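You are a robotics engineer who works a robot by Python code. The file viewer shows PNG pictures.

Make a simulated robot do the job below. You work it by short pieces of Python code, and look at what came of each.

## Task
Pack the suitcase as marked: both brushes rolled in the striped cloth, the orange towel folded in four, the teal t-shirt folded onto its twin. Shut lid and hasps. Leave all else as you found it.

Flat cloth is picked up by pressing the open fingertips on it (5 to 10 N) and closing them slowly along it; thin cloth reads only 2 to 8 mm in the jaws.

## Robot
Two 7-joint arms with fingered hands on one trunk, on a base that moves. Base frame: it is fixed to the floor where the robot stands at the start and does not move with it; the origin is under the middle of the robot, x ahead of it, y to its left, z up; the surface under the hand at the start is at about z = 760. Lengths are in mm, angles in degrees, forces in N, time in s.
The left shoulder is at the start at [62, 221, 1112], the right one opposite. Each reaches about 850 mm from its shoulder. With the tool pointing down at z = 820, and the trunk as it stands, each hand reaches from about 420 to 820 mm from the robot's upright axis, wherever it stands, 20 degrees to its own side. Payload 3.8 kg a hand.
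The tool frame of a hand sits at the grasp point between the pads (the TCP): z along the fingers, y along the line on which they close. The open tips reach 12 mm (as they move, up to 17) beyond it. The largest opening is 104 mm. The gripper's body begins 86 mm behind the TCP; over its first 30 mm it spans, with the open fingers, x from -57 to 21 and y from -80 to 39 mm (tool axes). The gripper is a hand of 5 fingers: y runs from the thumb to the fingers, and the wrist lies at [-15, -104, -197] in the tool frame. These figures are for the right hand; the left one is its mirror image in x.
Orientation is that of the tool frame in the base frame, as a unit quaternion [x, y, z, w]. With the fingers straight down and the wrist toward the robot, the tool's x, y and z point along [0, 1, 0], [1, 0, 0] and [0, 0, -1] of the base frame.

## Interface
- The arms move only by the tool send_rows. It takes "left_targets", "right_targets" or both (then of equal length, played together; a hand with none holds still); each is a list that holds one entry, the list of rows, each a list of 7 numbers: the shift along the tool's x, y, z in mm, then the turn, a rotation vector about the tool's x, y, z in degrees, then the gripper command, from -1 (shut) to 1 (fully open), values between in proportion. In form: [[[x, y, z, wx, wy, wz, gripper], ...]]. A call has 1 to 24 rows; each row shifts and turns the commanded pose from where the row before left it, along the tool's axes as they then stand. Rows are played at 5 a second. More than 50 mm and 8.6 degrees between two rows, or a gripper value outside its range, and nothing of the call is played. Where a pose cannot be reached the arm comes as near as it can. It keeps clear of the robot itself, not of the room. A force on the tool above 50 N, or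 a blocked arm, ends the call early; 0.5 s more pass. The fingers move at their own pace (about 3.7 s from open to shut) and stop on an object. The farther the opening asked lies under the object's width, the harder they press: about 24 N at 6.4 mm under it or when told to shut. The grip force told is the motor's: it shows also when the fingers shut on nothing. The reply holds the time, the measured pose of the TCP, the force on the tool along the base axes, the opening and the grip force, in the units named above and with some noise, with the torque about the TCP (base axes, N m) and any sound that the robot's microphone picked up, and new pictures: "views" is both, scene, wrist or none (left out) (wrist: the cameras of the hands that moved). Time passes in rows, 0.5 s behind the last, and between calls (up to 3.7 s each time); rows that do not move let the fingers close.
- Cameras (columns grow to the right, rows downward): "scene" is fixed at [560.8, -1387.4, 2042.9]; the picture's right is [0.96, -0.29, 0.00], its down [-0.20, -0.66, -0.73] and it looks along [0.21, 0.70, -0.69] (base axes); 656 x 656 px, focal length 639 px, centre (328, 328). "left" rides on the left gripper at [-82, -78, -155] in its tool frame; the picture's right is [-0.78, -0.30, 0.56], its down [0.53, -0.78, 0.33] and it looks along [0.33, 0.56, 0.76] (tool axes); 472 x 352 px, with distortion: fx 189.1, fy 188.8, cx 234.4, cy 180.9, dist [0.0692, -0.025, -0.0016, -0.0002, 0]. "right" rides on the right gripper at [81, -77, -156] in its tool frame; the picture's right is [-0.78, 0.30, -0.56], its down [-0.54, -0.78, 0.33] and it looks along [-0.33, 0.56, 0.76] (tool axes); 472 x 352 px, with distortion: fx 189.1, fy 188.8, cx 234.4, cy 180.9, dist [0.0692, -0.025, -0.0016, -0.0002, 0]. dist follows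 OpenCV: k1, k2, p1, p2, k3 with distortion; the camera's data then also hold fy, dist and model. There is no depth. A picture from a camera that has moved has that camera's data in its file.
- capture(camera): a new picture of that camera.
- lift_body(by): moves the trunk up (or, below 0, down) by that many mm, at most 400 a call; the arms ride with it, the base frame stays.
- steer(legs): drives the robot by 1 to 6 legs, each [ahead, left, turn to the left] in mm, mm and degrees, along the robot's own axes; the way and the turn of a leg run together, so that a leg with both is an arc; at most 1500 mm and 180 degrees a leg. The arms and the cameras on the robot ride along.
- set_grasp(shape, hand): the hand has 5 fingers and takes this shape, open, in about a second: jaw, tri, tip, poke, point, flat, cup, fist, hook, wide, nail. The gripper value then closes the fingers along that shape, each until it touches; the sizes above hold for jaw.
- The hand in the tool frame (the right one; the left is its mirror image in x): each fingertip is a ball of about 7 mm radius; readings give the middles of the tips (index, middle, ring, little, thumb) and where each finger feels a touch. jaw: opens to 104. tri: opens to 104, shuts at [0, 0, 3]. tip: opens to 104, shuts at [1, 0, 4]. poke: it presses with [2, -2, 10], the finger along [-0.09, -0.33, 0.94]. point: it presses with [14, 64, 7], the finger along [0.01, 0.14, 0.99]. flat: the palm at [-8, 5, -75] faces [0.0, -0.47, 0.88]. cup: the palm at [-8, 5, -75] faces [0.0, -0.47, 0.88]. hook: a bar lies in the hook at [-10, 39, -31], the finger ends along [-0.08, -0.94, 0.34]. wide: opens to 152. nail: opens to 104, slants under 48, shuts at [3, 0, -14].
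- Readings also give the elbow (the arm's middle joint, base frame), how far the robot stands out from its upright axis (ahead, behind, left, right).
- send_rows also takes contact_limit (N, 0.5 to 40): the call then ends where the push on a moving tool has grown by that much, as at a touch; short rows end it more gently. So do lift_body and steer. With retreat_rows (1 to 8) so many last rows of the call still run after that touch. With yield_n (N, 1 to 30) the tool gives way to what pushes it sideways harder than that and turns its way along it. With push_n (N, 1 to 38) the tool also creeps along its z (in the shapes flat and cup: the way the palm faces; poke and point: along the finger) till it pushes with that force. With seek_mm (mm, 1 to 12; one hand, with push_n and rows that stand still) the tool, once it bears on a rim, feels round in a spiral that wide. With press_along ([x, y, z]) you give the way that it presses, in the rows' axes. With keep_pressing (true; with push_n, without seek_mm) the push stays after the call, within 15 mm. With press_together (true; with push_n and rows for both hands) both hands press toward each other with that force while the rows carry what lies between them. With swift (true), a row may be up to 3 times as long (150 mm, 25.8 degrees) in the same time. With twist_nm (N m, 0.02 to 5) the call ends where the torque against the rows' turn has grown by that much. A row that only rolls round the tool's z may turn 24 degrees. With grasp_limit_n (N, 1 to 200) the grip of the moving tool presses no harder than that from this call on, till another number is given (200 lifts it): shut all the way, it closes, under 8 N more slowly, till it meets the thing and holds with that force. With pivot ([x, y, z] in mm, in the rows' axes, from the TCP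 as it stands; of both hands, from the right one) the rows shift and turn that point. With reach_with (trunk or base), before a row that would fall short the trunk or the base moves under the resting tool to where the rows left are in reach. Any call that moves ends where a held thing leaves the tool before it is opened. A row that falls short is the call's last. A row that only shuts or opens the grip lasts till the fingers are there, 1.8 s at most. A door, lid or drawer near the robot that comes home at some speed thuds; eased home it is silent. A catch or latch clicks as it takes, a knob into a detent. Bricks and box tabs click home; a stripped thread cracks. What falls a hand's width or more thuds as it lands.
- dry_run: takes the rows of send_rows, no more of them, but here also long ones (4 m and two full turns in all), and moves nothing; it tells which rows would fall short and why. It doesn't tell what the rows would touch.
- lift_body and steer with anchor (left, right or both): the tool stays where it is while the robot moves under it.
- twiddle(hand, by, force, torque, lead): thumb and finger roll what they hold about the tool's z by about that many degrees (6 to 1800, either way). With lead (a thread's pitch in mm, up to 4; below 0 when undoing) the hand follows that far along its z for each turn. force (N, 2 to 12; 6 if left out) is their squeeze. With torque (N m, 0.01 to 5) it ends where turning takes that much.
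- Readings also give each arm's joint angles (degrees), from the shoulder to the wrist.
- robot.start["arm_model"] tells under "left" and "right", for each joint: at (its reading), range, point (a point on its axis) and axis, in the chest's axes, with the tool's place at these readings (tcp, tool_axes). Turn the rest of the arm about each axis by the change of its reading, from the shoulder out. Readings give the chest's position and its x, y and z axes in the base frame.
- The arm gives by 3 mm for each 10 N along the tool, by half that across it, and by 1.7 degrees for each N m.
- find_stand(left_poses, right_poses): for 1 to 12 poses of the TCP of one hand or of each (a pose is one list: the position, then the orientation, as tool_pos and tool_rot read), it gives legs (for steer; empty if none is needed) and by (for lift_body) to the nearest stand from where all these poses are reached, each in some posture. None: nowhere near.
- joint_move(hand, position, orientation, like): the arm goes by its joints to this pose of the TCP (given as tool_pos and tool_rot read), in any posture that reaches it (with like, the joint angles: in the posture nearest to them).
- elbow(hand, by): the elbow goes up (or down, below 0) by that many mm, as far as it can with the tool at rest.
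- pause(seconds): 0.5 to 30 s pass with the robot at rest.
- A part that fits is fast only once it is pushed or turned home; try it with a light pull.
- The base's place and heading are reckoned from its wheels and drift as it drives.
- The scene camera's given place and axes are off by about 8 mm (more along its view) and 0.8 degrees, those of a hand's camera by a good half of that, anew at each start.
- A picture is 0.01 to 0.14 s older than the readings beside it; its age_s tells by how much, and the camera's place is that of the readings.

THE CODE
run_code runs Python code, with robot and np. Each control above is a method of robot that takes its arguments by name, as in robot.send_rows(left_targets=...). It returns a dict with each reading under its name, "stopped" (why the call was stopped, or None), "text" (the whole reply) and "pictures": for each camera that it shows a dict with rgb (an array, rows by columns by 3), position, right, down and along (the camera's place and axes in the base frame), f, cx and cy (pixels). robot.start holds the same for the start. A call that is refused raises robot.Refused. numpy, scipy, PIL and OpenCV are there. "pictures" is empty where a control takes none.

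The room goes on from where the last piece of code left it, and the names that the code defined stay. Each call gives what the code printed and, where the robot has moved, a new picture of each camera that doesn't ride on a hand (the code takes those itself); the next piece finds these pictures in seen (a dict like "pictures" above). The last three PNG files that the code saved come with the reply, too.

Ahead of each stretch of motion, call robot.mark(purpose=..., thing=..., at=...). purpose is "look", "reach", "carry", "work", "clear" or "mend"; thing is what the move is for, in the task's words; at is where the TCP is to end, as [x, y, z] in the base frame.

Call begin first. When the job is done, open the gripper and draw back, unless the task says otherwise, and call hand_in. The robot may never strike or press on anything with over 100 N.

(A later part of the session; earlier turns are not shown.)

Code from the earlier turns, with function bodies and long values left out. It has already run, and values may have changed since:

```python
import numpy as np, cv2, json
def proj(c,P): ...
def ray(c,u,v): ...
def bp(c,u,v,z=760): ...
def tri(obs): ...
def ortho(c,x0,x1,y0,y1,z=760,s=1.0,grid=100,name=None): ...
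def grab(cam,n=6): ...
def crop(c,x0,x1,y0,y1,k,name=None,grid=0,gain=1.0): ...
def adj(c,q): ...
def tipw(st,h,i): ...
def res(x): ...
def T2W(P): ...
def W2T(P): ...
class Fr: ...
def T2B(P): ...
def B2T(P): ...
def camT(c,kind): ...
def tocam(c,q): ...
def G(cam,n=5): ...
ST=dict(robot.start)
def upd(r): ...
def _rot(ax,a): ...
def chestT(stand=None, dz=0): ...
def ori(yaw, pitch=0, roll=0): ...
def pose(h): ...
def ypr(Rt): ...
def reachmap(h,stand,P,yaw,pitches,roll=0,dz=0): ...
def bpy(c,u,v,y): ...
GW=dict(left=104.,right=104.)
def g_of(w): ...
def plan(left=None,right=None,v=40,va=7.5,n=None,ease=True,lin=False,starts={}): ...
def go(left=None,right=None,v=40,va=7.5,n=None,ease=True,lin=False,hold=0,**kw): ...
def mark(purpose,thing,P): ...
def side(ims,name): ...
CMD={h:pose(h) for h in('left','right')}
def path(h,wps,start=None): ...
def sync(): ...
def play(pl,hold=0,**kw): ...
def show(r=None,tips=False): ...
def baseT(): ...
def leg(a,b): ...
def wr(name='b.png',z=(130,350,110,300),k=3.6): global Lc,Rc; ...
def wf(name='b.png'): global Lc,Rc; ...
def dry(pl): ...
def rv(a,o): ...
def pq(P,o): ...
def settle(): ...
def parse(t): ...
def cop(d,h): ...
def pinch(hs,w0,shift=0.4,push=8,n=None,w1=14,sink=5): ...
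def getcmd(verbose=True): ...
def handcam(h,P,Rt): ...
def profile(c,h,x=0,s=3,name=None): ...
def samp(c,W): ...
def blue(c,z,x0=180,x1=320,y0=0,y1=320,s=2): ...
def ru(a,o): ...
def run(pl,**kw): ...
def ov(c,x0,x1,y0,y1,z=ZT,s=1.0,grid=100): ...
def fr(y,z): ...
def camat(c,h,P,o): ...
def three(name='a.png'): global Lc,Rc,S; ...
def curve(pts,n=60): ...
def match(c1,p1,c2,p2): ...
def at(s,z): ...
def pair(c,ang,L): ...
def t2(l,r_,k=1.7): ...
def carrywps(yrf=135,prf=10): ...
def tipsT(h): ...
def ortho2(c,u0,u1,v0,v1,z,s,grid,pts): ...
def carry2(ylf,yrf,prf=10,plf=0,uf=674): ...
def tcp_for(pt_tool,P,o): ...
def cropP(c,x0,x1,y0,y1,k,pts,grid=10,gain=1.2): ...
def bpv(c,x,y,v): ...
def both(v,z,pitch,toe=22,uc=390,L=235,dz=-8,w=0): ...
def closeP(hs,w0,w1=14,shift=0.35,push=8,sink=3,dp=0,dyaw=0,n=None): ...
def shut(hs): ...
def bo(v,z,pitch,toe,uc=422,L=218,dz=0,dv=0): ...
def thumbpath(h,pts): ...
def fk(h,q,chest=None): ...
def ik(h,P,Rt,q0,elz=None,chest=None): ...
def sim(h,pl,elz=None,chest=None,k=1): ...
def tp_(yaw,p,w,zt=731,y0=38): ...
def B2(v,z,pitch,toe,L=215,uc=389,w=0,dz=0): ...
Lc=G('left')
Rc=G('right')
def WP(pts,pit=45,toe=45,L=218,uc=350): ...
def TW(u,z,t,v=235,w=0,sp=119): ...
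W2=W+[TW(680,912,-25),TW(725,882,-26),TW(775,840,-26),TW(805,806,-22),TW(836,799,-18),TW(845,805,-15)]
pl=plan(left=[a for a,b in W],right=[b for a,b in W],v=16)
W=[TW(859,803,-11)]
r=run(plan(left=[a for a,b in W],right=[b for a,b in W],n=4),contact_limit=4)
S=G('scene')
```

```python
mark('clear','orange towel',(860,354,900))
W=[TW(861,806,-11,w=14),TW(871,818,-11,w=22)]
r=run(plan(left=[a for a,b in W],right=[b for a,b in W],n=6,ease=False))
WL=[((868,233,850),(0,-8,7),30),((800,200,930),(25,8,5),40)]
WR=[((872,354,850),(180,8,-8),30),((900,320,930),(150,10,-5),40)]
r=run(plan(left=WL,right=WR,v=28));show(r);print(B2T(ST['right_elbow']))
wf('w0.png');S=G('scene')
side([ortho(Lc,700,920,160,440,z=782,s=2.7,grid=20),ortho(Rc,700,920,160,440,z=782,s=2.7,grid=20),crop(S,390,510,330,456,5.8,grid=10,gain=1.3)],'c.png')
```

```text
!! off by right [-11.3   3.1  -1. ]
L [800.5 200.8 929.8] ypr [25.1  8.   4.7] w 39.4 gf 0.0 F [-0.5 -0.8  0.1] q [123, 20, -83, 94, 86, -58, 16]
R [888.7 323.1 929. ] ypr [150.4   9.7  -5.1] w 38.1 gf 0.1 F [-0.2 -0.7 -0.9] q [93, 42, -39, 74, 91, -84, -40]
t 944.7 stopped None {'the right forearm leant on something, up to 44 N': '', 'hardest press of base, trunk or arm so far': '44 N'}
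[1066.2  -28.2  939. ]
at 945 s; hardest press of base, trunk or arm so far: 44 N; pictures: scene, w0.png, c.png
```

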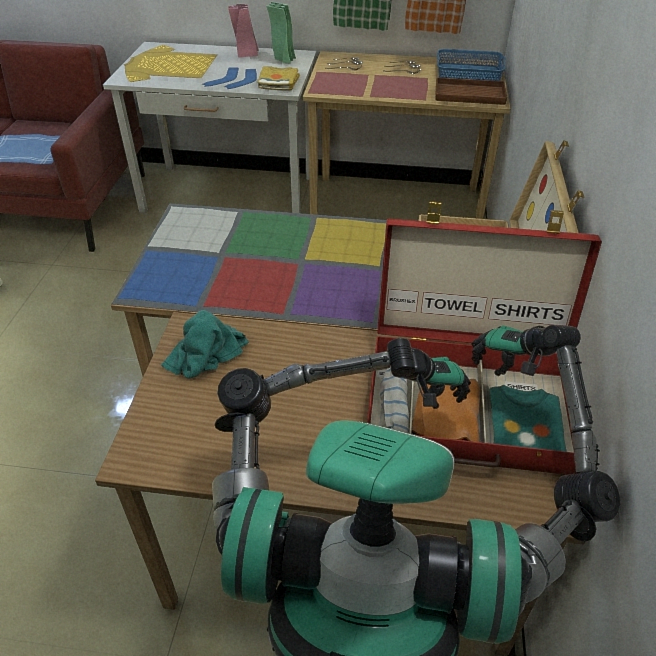

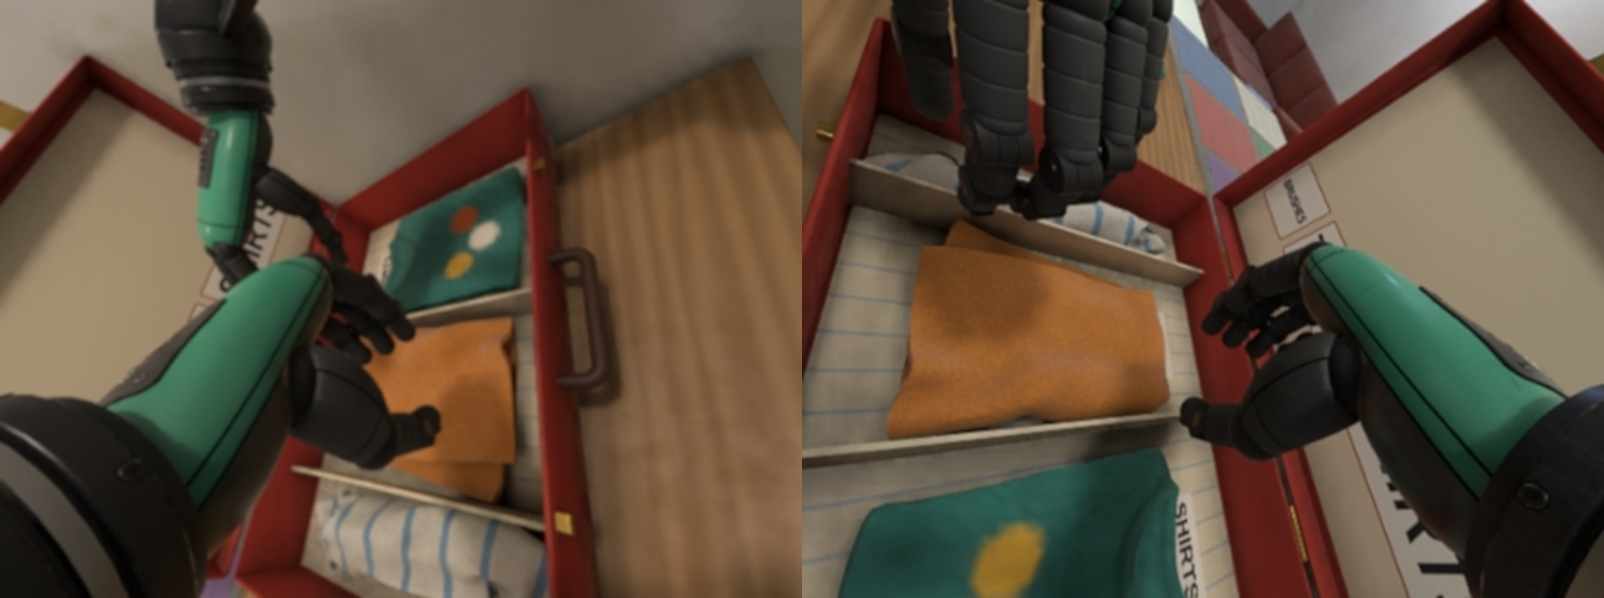

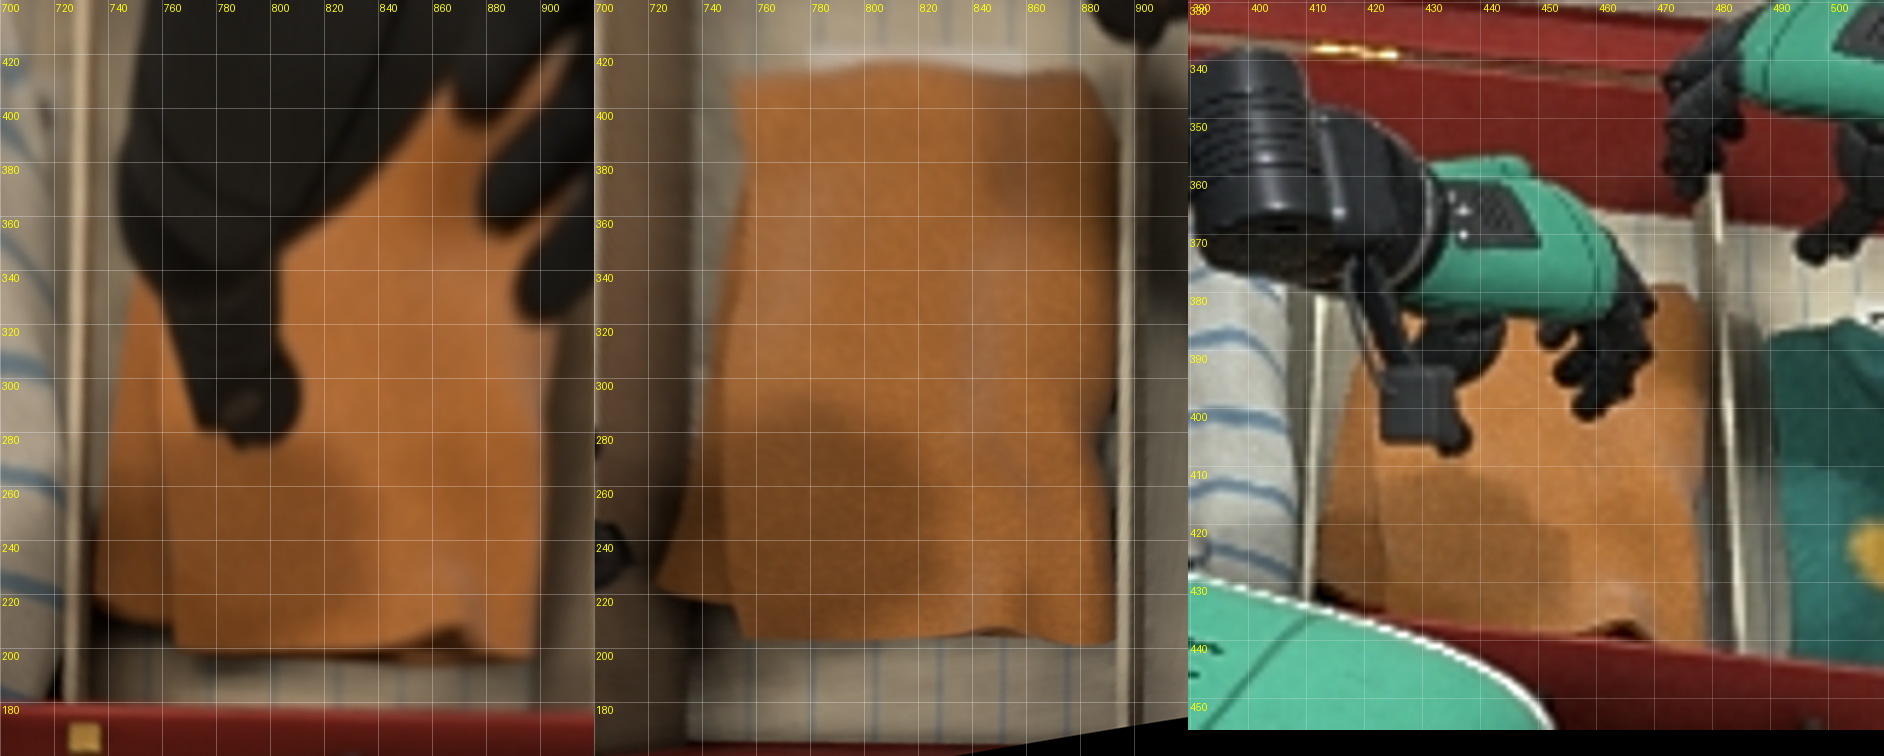

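```python
CMD['right']=(np.array([900.,320,930]),CMD['right'][1])
pl=plan(left=[((660,200,960),(45,15,3),40)],right=[((775,320,960),(140,15,-3),40)],v=30);print(dry(pl));sim('right',pl)
mark('mend','right elbow off the wall',(775,320,960))
r=run(pl);show(r);print(B2T(ST['right_elbow']),baseT(),B2T(ST['chest position']))
wf('w0.png');S=G('scene')
side([ortho(Lc,700,920,160,440,z=782,s=2.7,grid=20),ortho(Rc,700,920,160,440,z=782,s=2.7,grid=20),crop(S,390,510,330,456,5.8,grid=10,gain=1.3)],'c.png')
```

```text
every row is in reach
0 [93, 43, -38, 76, 91, -83, -37] 0.0 [1064.  -28.  940.]
1 [93, 41, -39, 79, 89, -81, -32] 0.0 [1060.  -25.  938.]
2 [93, 40, -39, 82, 87, -79, -26] 0.0 [1055.  -20.  937.]
3 [93, 39, -40, 84, 85, -77, -21] 0.0 [1048.  -15.  937.]
4 [94, 37, -41, 86, 82, -75, -15] 0.0 [1040.   -9.  938.]
5 [94, 36, -42, 87, 80, -75, -13] 0.0 [1036.   -6.  939.]
L [796.  196.3 932.9] ypr [26.   8.4  5.1] w 39.4 gf 0.1 F [-0.6 -0.8  0.1] q [122, 21, -82, 96, 85, -58, 17]
R [885.1 318.9 932. ] ypr [150.1  10.3  -4.9] w 38.1 gf 0.0 F [-0.7 -0.8 -0.9] q [93, 40, -38, 75, 90, -84, -38]
t 946.4 stopped stopped in row 3 (right hand): the arm was blocked (forearm on something outside); the commanded pose is now the measured one {'the right forearm leant on something, up to 50 N': '', 'hardest press of base, trunk or arm so far': '48 N', 'stops so far': 1}
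[1062.8  -25.2  937. ] (np.float64(648.1913036077586), np.float64(-346.53102739290534), np.float64(87.35)) [ 651.5 -274.6  998.2]
at 946 s; hardest press of base, trunk or arm so far: 48 N; pictures: scene, w0.png, c.png
```

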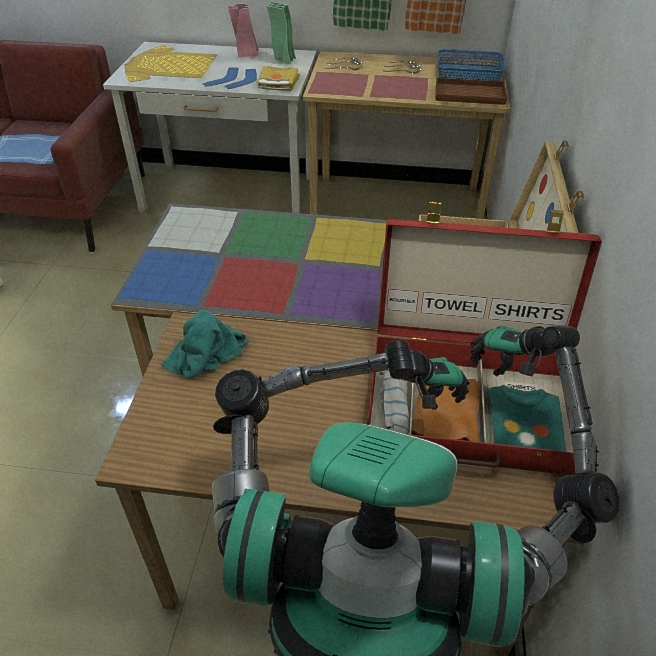

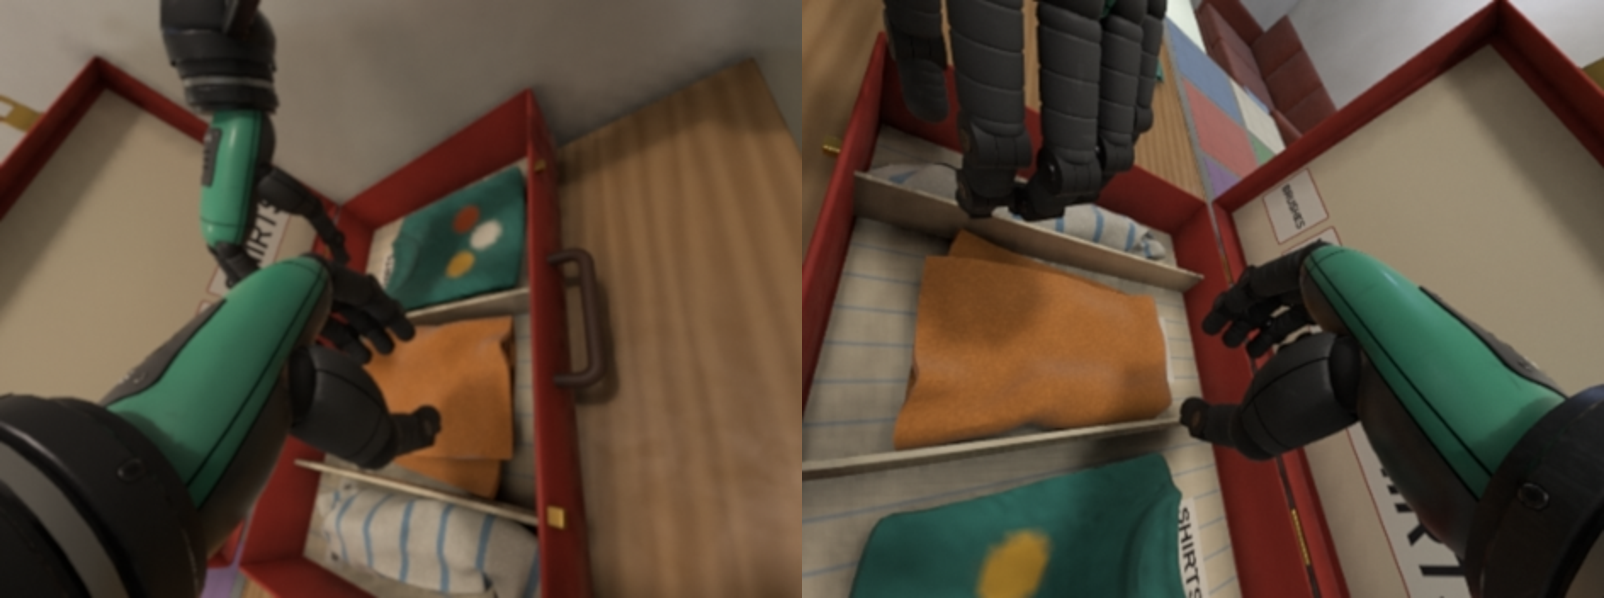

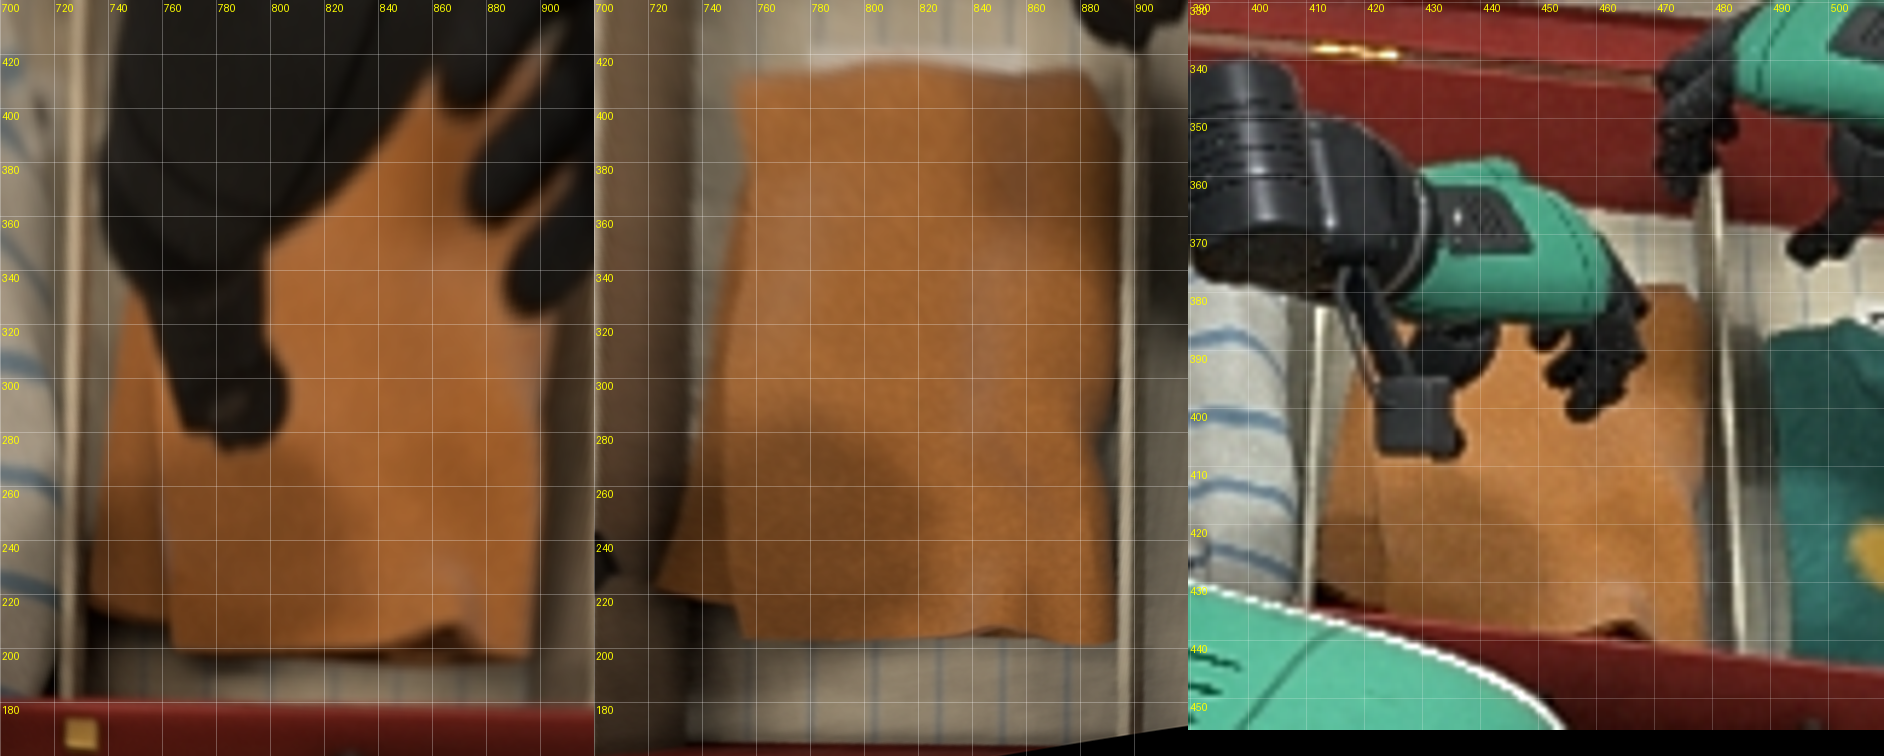

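```python
lg=leg(baseT(),(310,-348,90));print(lg)
mark('mend','right elbow off the wall',(547,319,932))
r=upd(robot.steer(legs=[lg]));print(r['stopped'],baseT());print(r['text'][-400:])
getcmd();show(r);print(B2T(ST['right_elbow']))
wf('w0.png');S=G('scene')
side([crop(S,140,270,290,400,7,grid=10,gain=1.5),crop(S,390,510,345,455,7,grid=10,gain=1.3)],'c.png')
```

```text
[-9.289591800042938, 338.09704301157683, 2.6500000000000057]
None (np.float64(305.5129736953711), np.float64(-348.1065299974314), np.float64(90.35000000000001))
bow: [930.9, -718.9, 937.1]
the right forearm leant on something, up to 18 N
trunk travel left (down, up): [-87.0, 369.0]
robot x, y, heading: [431.0, -865.5, 65.9]
stands out: [740.0, 380.0, 360.0, 480.0]
chest position: [459.2, -802.3, 998.5]
chest axes: [[0.38, 0.8574, -0.3472], [-0.9143, 0.405, -0.0006], [0.1401, 0.3177, 0.9378]]
hardest press of base, trunk or arm so far: 48 N
stops so far: 1
left cmd [415.7 202.  932.3] [29.3  8.2  5.1] tracked [796.  196.3 932.9] meas [422.6 199.4 932.5]
right cmd [504.8 326.8 930.9] [153.3  10.4  -4.8] tracked [885.1 318.9 932. ] meas [504.5 327.4 931. ]
L [422.6 199.4 932.5] ypr [29.3  8.2  5. ] w 39.4 gf 0.0 F [-0.7 -0.7  0.2] q [122, 21, -82, 96, 85, -58, 17]
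R [504.5 327.4 931. ] ypr [153.3  10.4  -4.8] w 38.1 gf 0.1 F [-0.5 -0.8 -0.4] q [93, 40, -38, 75, 90, -84, -38]
t 949.0 stopped None {'the right forearm leant on something, up to 18 N': '', 'hardest press of base, trunk or arm so far': '48 N', 'stops so far': 1}
[699.9  -7.7 937.1]
at 949 s; hardest press of base, trunk or arm so far: 48 N; pictures: scene, w0.png, c.png
```

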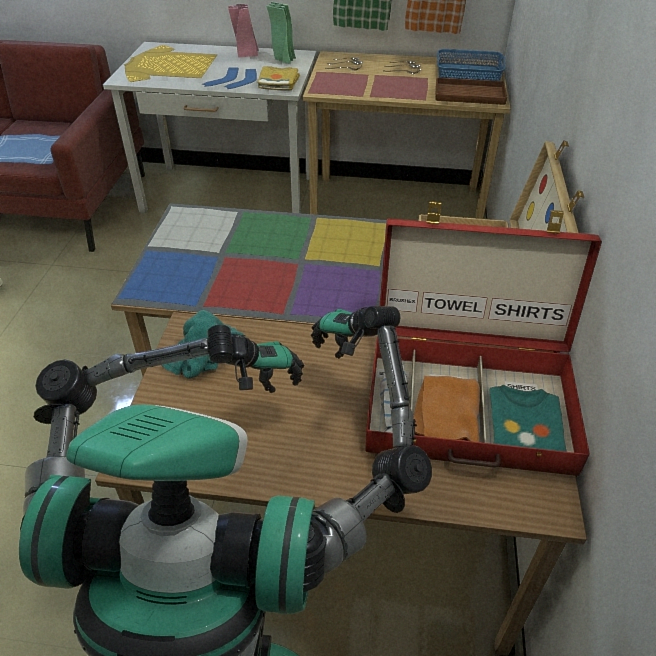

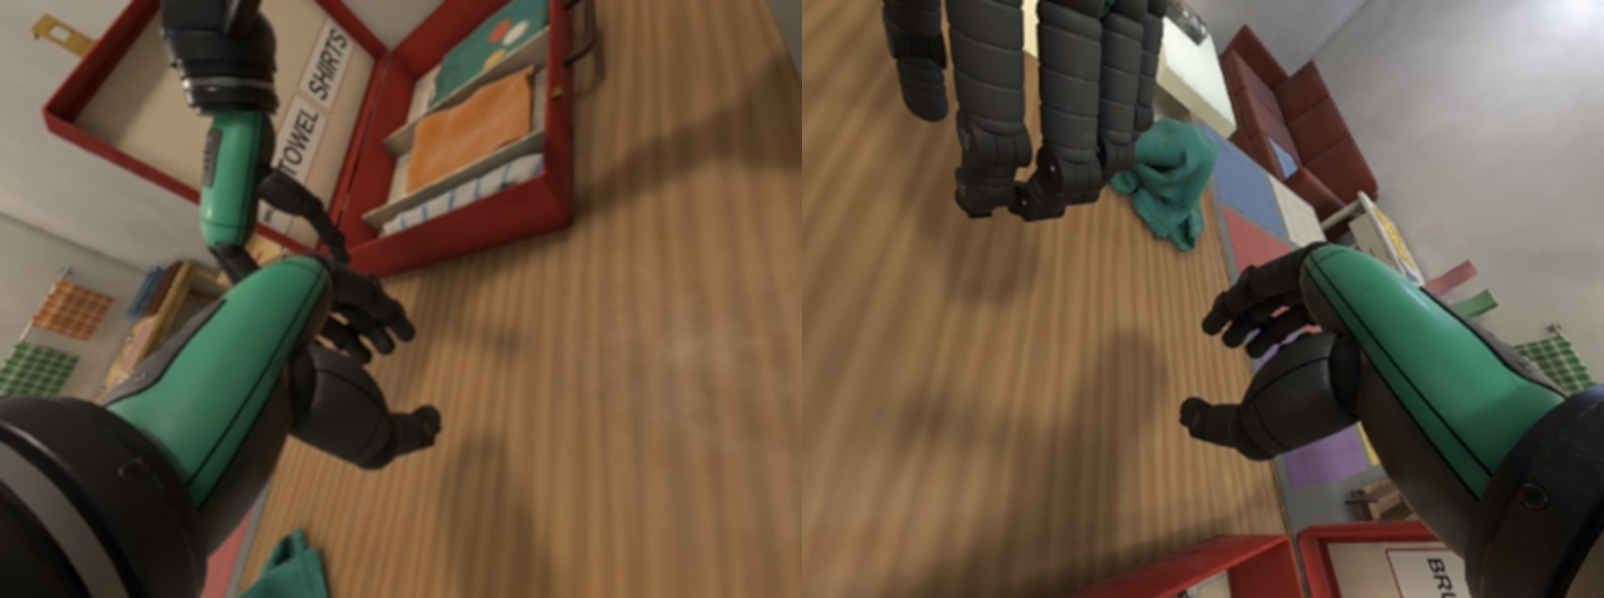

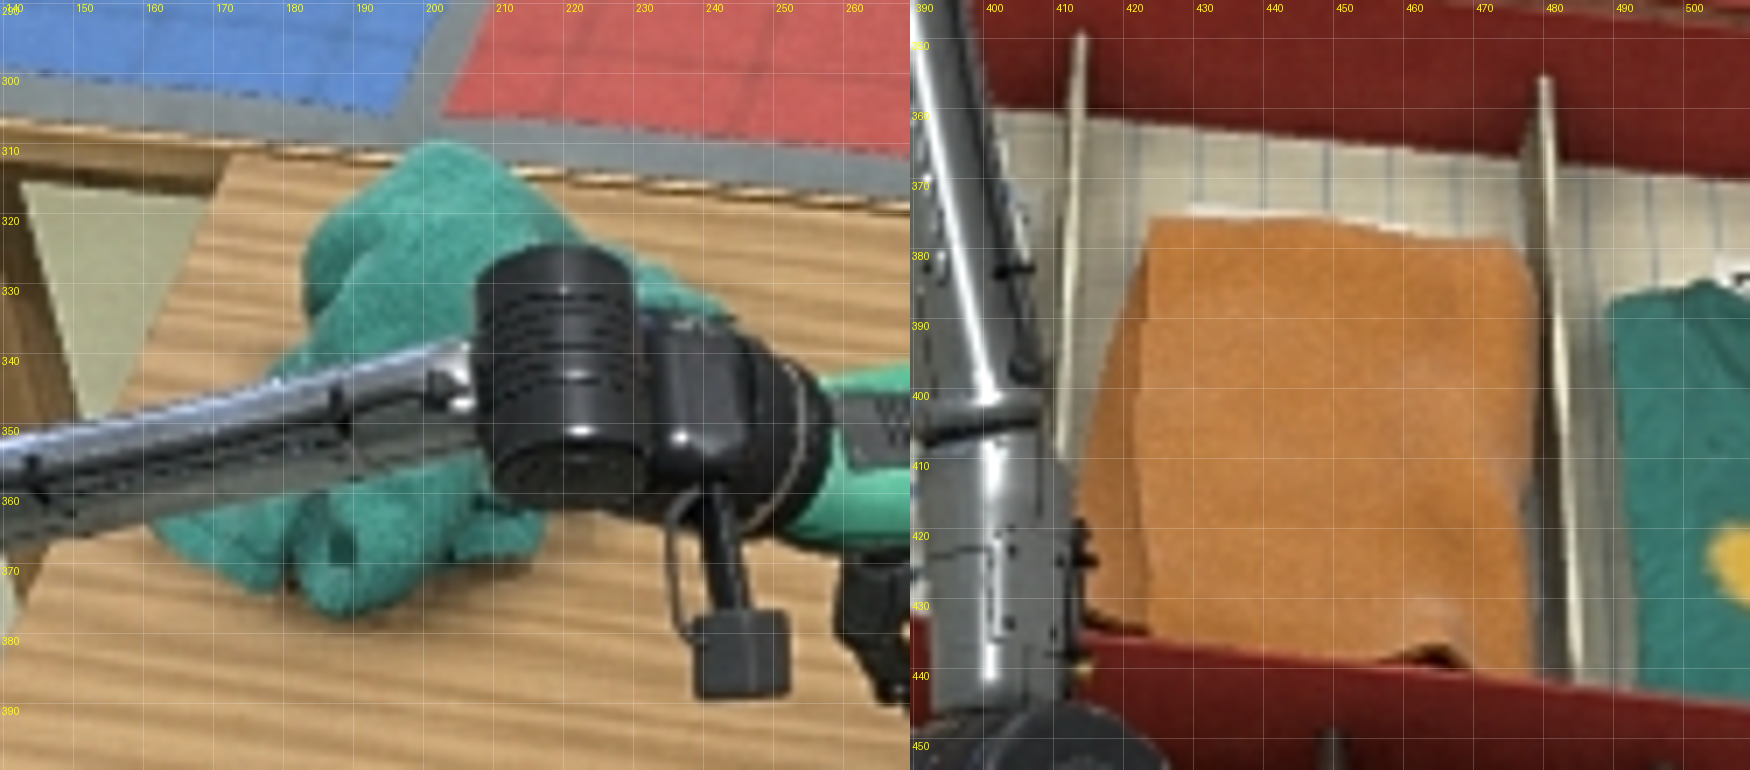

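```python
r=upd(robot.set_grasp(shape='poke',hand='right'));GW['right']=104
sync();getcmd();print(ST['right_fingertips'],ST['right_width'])
def pk(P,o): return tcp_for((2,-2,10),P,o)
o=(160,20,0)
pl=plan(right=[((650,270,925),(157,16,0),104),(pk((742,236,850),o),o,104)],v=32);print(dry(pl));sim('right',pl,k=3)
```

```text
left cmd [415.7 202.  932.3] [29.3  8.2  5.1] tracked [423.6 199.6 932.5] meas [423.6 199.6 932.5]
right cmd [505.1 327.  931.4] [153.3  10.4  -4.8] tracked [505.7 327.2 931. ] meas [505.7 327.2 931. ]
[[1.8, 3.2, 4.6], [-9.0, -3.8, -45.3], [-25.0, -7.3, -49.5], [-38.3, -8.5, -55.7], [9.7, -0.1, -39.9]] 0.0
every row is in reach
0 [92, 42, -36, 75, 92, -85, -40] 0.0 [708. -14. 935.]
3 [86, 52, -29, 73, 102, -91, -49] 0.0 [745. -51. 930.]
6 [82, 58, -25, 65, 109, -97, -60] 0.0 [765. -77. 930.]
9 [76, 60, -22, 56, 112, -100, -74] 0.0 [773. -94. 921.]
at 951 s; hardest press of base, trunk or arm so far: 48 N; pictures: scene
```

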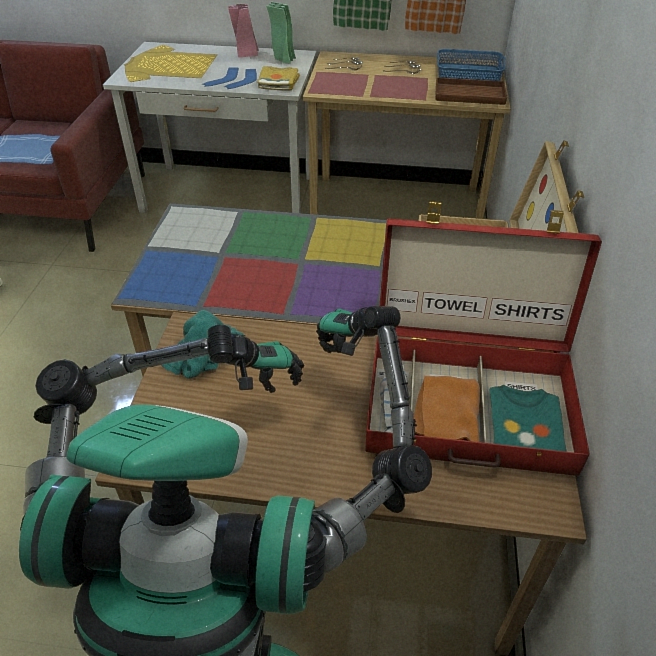

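```python
mark('reach','orange towel',pk((742,236,775),o))
r=run(pl);show(r);print(B2T(ST['right_elbow']),tipsT('right')[0])
Rc=G('right');S=G('scene')
side([crop(Rc,0,472,0,352,2),ortho(Rc,690,920,140,440,z=773,s=2.7,grid=20)],'c.png')
```

```text
L [423.6 199.6 932.5] ypr [29.3  8.2  5. ] w 39.4 gf 0.1 F [-0.6 -0.6  0.3] q [122, 21, -82, 96, 85, -58, 17]
R [743.7 237.3 860.6] ypr [160.   20.    0.2] w 0.0 gf 0.1 F [-0.8 -0.5 -0.9] q [76, 60, -22, 56, 112, -101, -74]
t 953.8 stopped None {'hardest press of base, trunk or arm so far': '48 N', 'stops so far': 1}
[773.  -93.3 919.9] [741.4 236.1 858.2]
at 954 s; hardest press of base, trunk or arm so far: 48 N; pictures: scene, c.png
```

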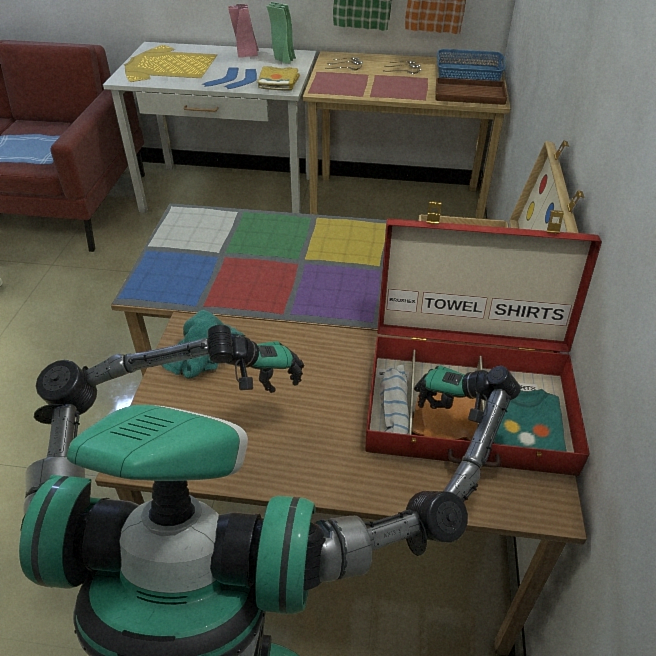

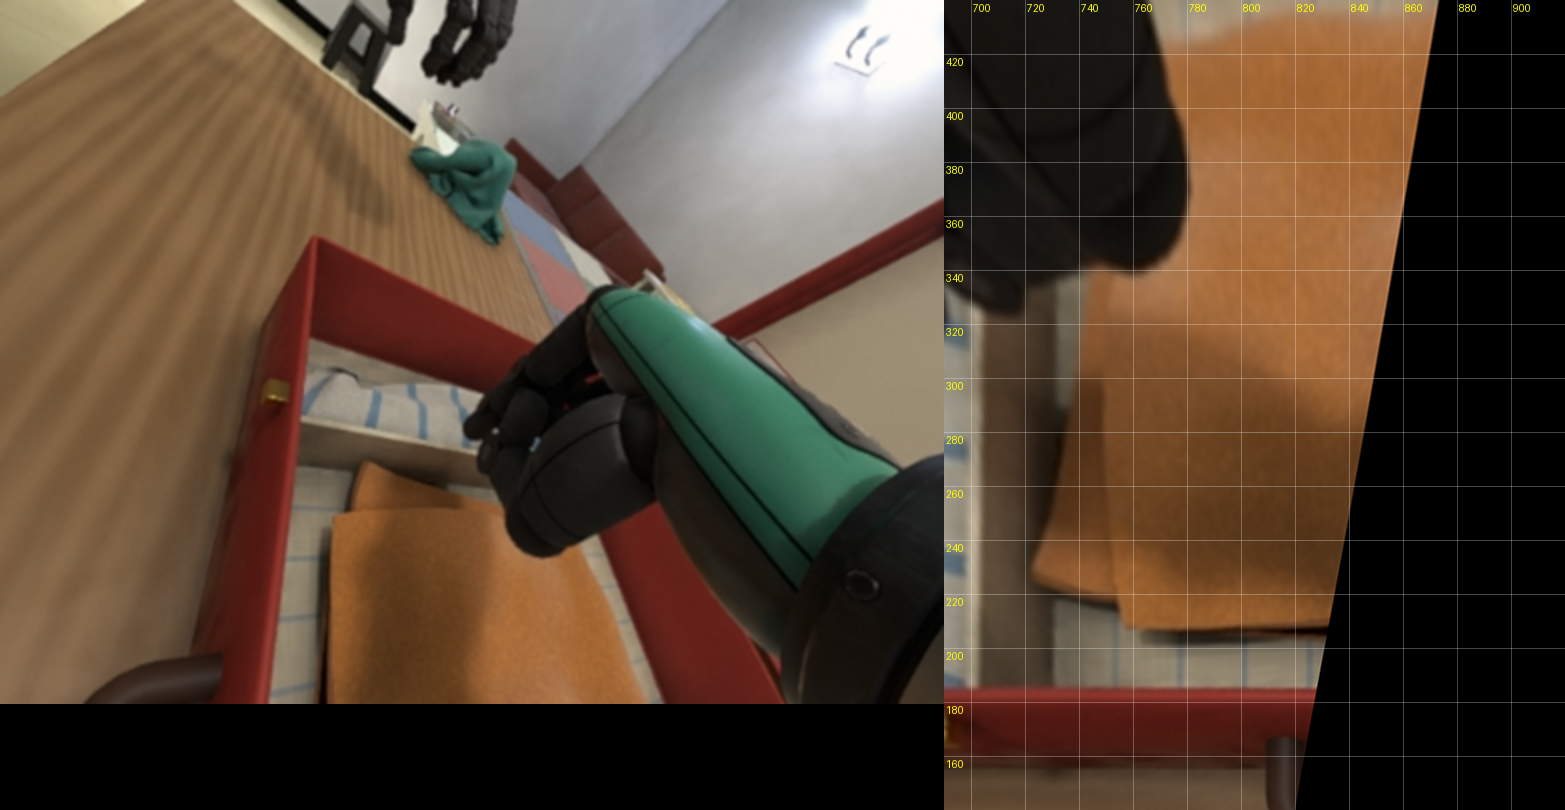

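```python
print(bp(Rc,300/2,418/2,814),bp(Rc,470/2,455/2,814))
mark('work','orange towel',pk((767,234,770),o))
r=go(right=[(pk((742,238,784),o),o,104)],n=5)
r=go(right=[(None,None,104)],n=7,push_n=2.5);show(r);print(tipsT('right')[0])
P=CMD['right'][0]
r=go(right=[(P+[24,-4,0],None,104)],n=7,ease=False,push_n=2);show(r);print(tipsT('right')[0])
Rc=G('right');S=G('scene')
side([crop(Rc,100,372,100,352,3.2),crop(S,390,510,345,455,7,grid=10,gain=1.3)],'c.png')
```

```text
[727.5 172.1 814. ] [731.5 278.3 814. ]
L [423.6 199.6 932.5] ypr [29.3  8.2  5. ] w 39.4 gf 0.1 F [-0.6 -0.7  0.3] q [122, 21, -82, 96, 85, -58, 17]
R [743.2 240.  785.2] ypr [160.   20.2   0.3] w 0.0 gf 0.1 F [-0.6 -0.8 -0.8] q [68, 58, -21, 54, 112, -96, -81]
t 957.0 stopped None {'left_mean force': [-0.77, -0.45, 0.24], 'right_mean force': [-0.83, -0.46, -0.67], 'hardest press of base, trunk or arm so far': '48 N', 'stops so far': 1}
[740.9 238.8 782.8]
L [423.4 199.6 932.6] ypr [29.3  8.2  5. ] w 39.4 gf 0.0 F [-0.6 -0.7  0.2] q [122, 21, -82, 96, 85, -58, 17]
R [767.6 237.  778.3] ypr [160.1  19.9   0.1] w 0.0 gf 0.1 F [-2.2 -0.3  0.3] q [71, 57, -22, 46, 110, -99, -86]
t 958.9 stopped None {'hardest press of base, trunk or arm so far': '48 N', 'stops so far': 1}
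[766.7 235.2 774.5]
at 959 s; hardest press of base, trunk or arm so far: 48 N; pictures: scene, c.png
```

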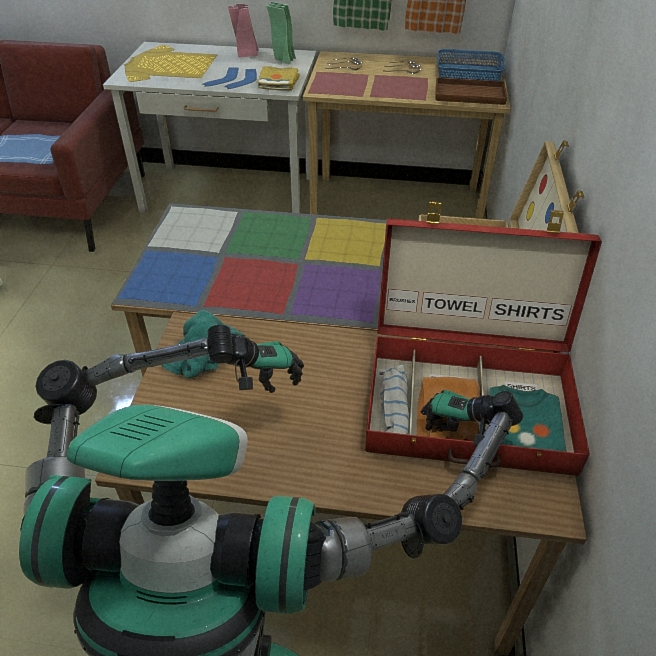

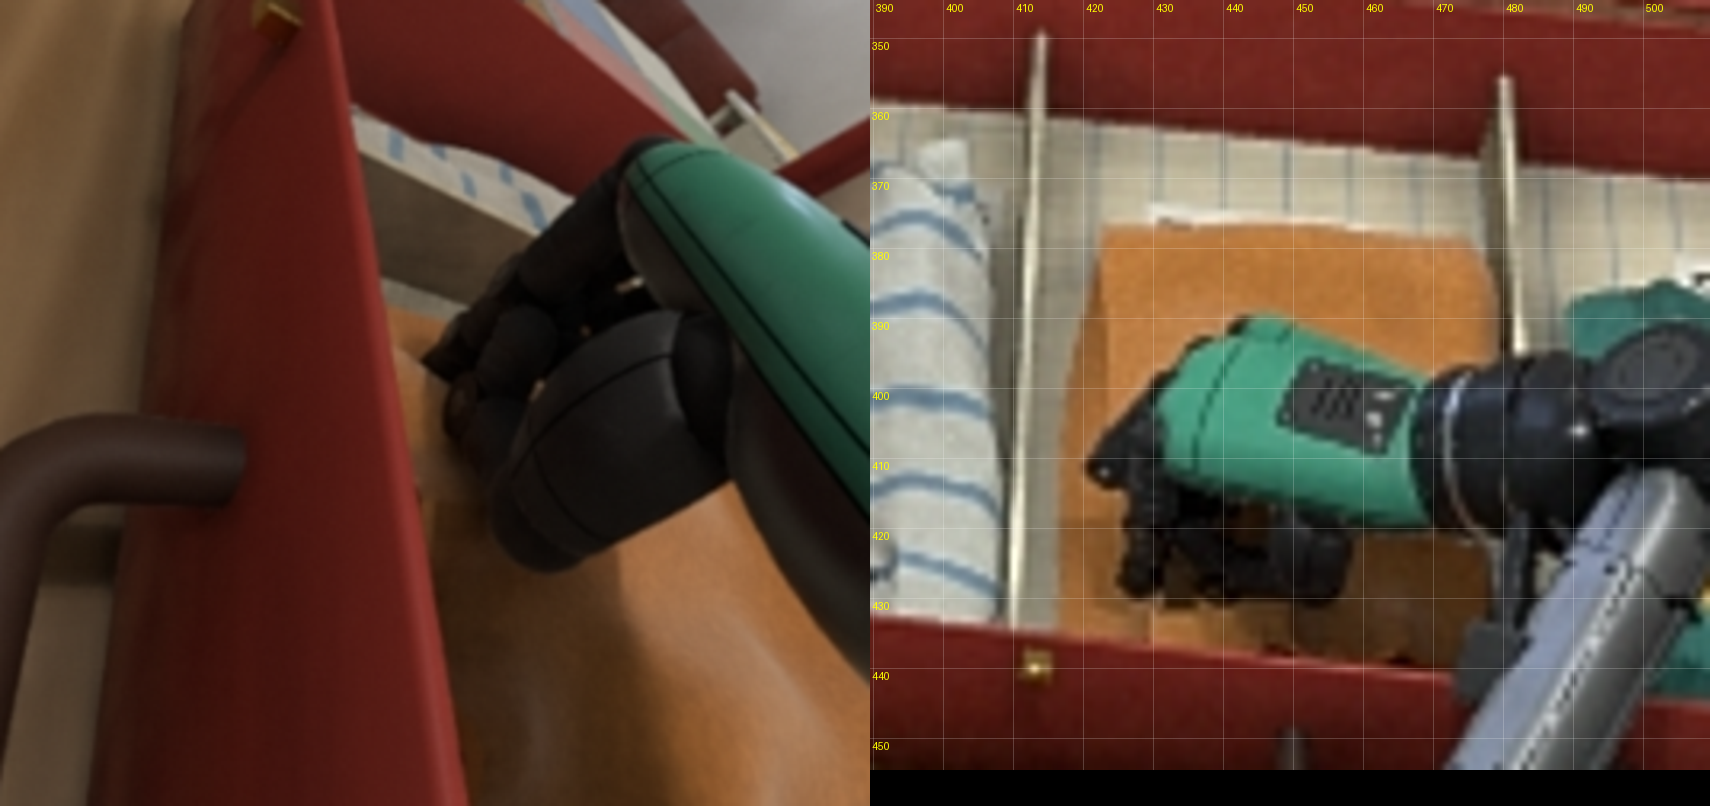

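```python
getcmd(False);P=CMD['right'][0]
mark('clear','orange towel',(730,250,900))
r=go(right=[(P+[0,0,35],None,104),((735,250,900),(160,15,0),104)],v=25);show(r)
Rc=G('right');S=G('scene')
side([crop(Rc,0,472,0,352,2),ortho(Rc,690,920,140,440,z=777,s=2.7,grid=20)],'c.png')
```

```text
L [423.6 199.6 932.6] ypr [29.3  8.2  5. ] w 39.4 gf 0.0 F [-0.5 -0.8  0.1] q [122, 21, -82, 96, 85, -58, 17]
R [734.3 250.1 899.9] ypr [159.8  15.3  -0.1] w 0.0 gf 0.1 F [-0.4 -0.6 -0.9] q [86, 56, -23, 54, 103, -105, -69]
t 961.1 stopped None {'hardest press of base, trunk or arm so far': '48 N', 'stops so far': 1}
at 961 s; hardest press of base, trunk or arm so far: 48 N; pictures: scene, c.png
```

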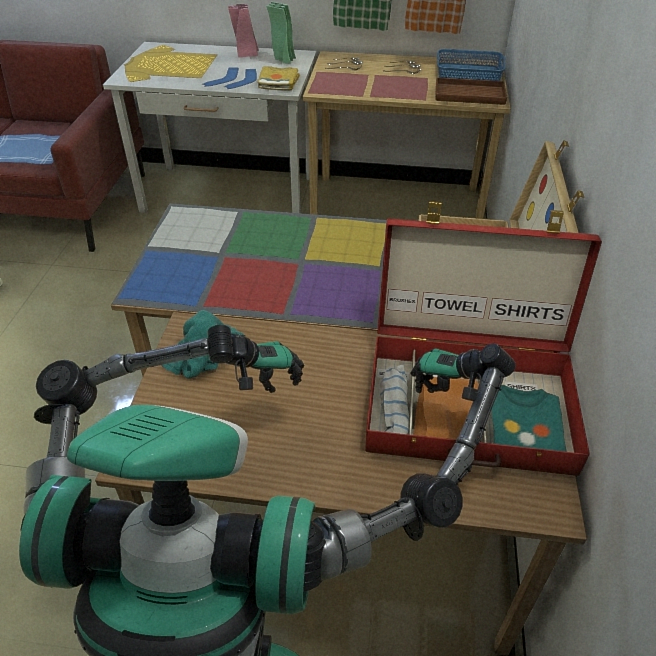

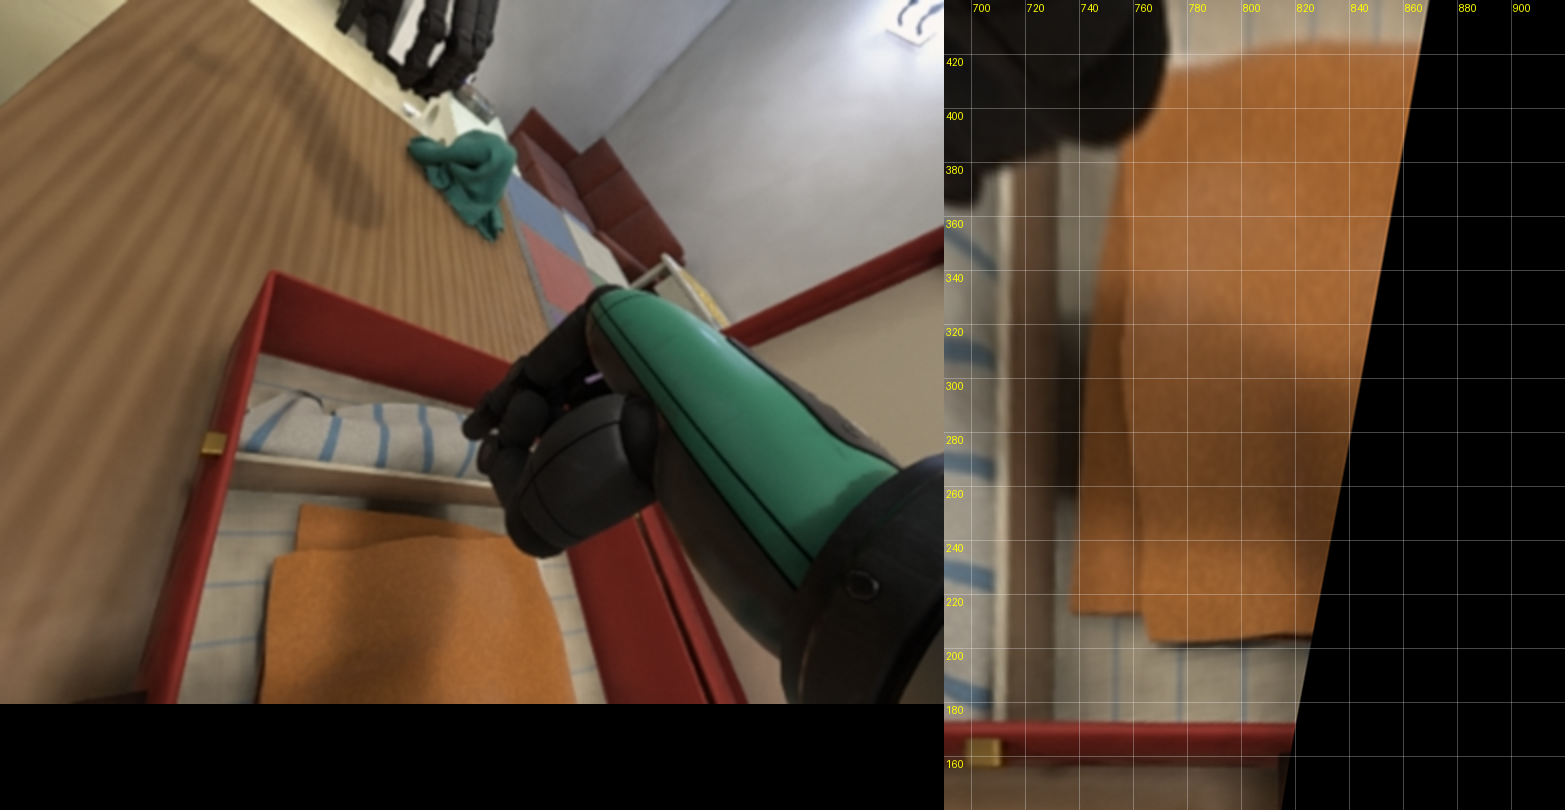

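```python
o=(160,18,0)
mark('work','orange towel',pk((774,229,770),o))
r=go(right=[(pk((746,232,815),o),o,104),(pk((747,231,773),o),o,104)],v=25)
r=go(right=[(None,None,104)],n=6,push_n=3);show(r);print(tipsT('right')[0])
P=CMD['right'][0]
r=go(right=[(P+[26,-1,0],None,104)],n=8,ease=False,push_n=2.5,hold=2);show(r);print(tipsT('right')[0])
getcmd(False);P=CMD['right'][0]
mark('clear','orange towel',(730,250,900))
r=go(right=[(P+[0,0,35],None,104),((730,250,900),(160,12,0),104)],v=25);show(r)
Rc=G('right');S=G('scene')
side([crop(Rc,0,472,0,352,2),ortho(Rc,690,920,140,440,z=777,s=2.7,grid=20)],'c.png')
```

```text
L [423.4 199.4 932.7] ypr [29.3  8.2  5. ] w 39.4 gf 0.0 F [-0.5 -0.9  0.1] q [122, 21, -82, 96, 85, -58, 17]
R [749.2 232.6 775.2] ypr [160.1  17.9   0.1] w 0.0 gf 0.1 F [-1.5 -1.9  1.4] q [65, 59, -19, 55, 110, -96, -82]
t 964.4 stopped None {'left_mean force': [-0.83, -0.51, 0.22], 'right_mean force': [-0.8, -0.5, -0.25], 'hardest press of base, trunk or arm so far': '48 N', 'stops so far': 1}
[746.7 232.6 773.4]
L [423.  199.1 932.9] ypr [29.3  8.2  5. ] w 39.4 gf 0.0 F [-0.8 -0.6  0.3] q [122, 21, -82, 96, 85, -58, 17]
R [774.4 232.1 774.8] ypr [160.2  17.9   0.2] w 0.0 gf 0.1 F [-3.7 -0.9  2.4] q [71, 57, -20, 46, 107, -100, -87]
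t 966.8 stopped None {'left_mean force': [-0.89, -0.49, 0.28], 'right_mean force': [-3.22, 1.08, 2.08], 'hardest press of base, trunk or arm so far': '48 N', 'stops so far': 1}
[773.6 229.8 771.9]
L [424.  199.5 932.5] ypr [29.3  8.2  5. ] w 39.4 gf 0.1 F [-0.7 -0.7  0. ] q [122, 21, -82, 96, 85, -58, 17]
R [730.4 249.9 900.2] ypr [159.7  11.9  -0. ] w 0.0 gf 0.0 F [-0.2 -0.4 -0.9] q [86, 55, -23, 56, 100, -106, -67]
t 968.8 stopped None {'hardest press of base, trunk or arm so far': '48 N', 'stops so far': 1}
at 969 s; hardest press of base, trunk or arm so far: 48 N; pictures: scene, c.png
```

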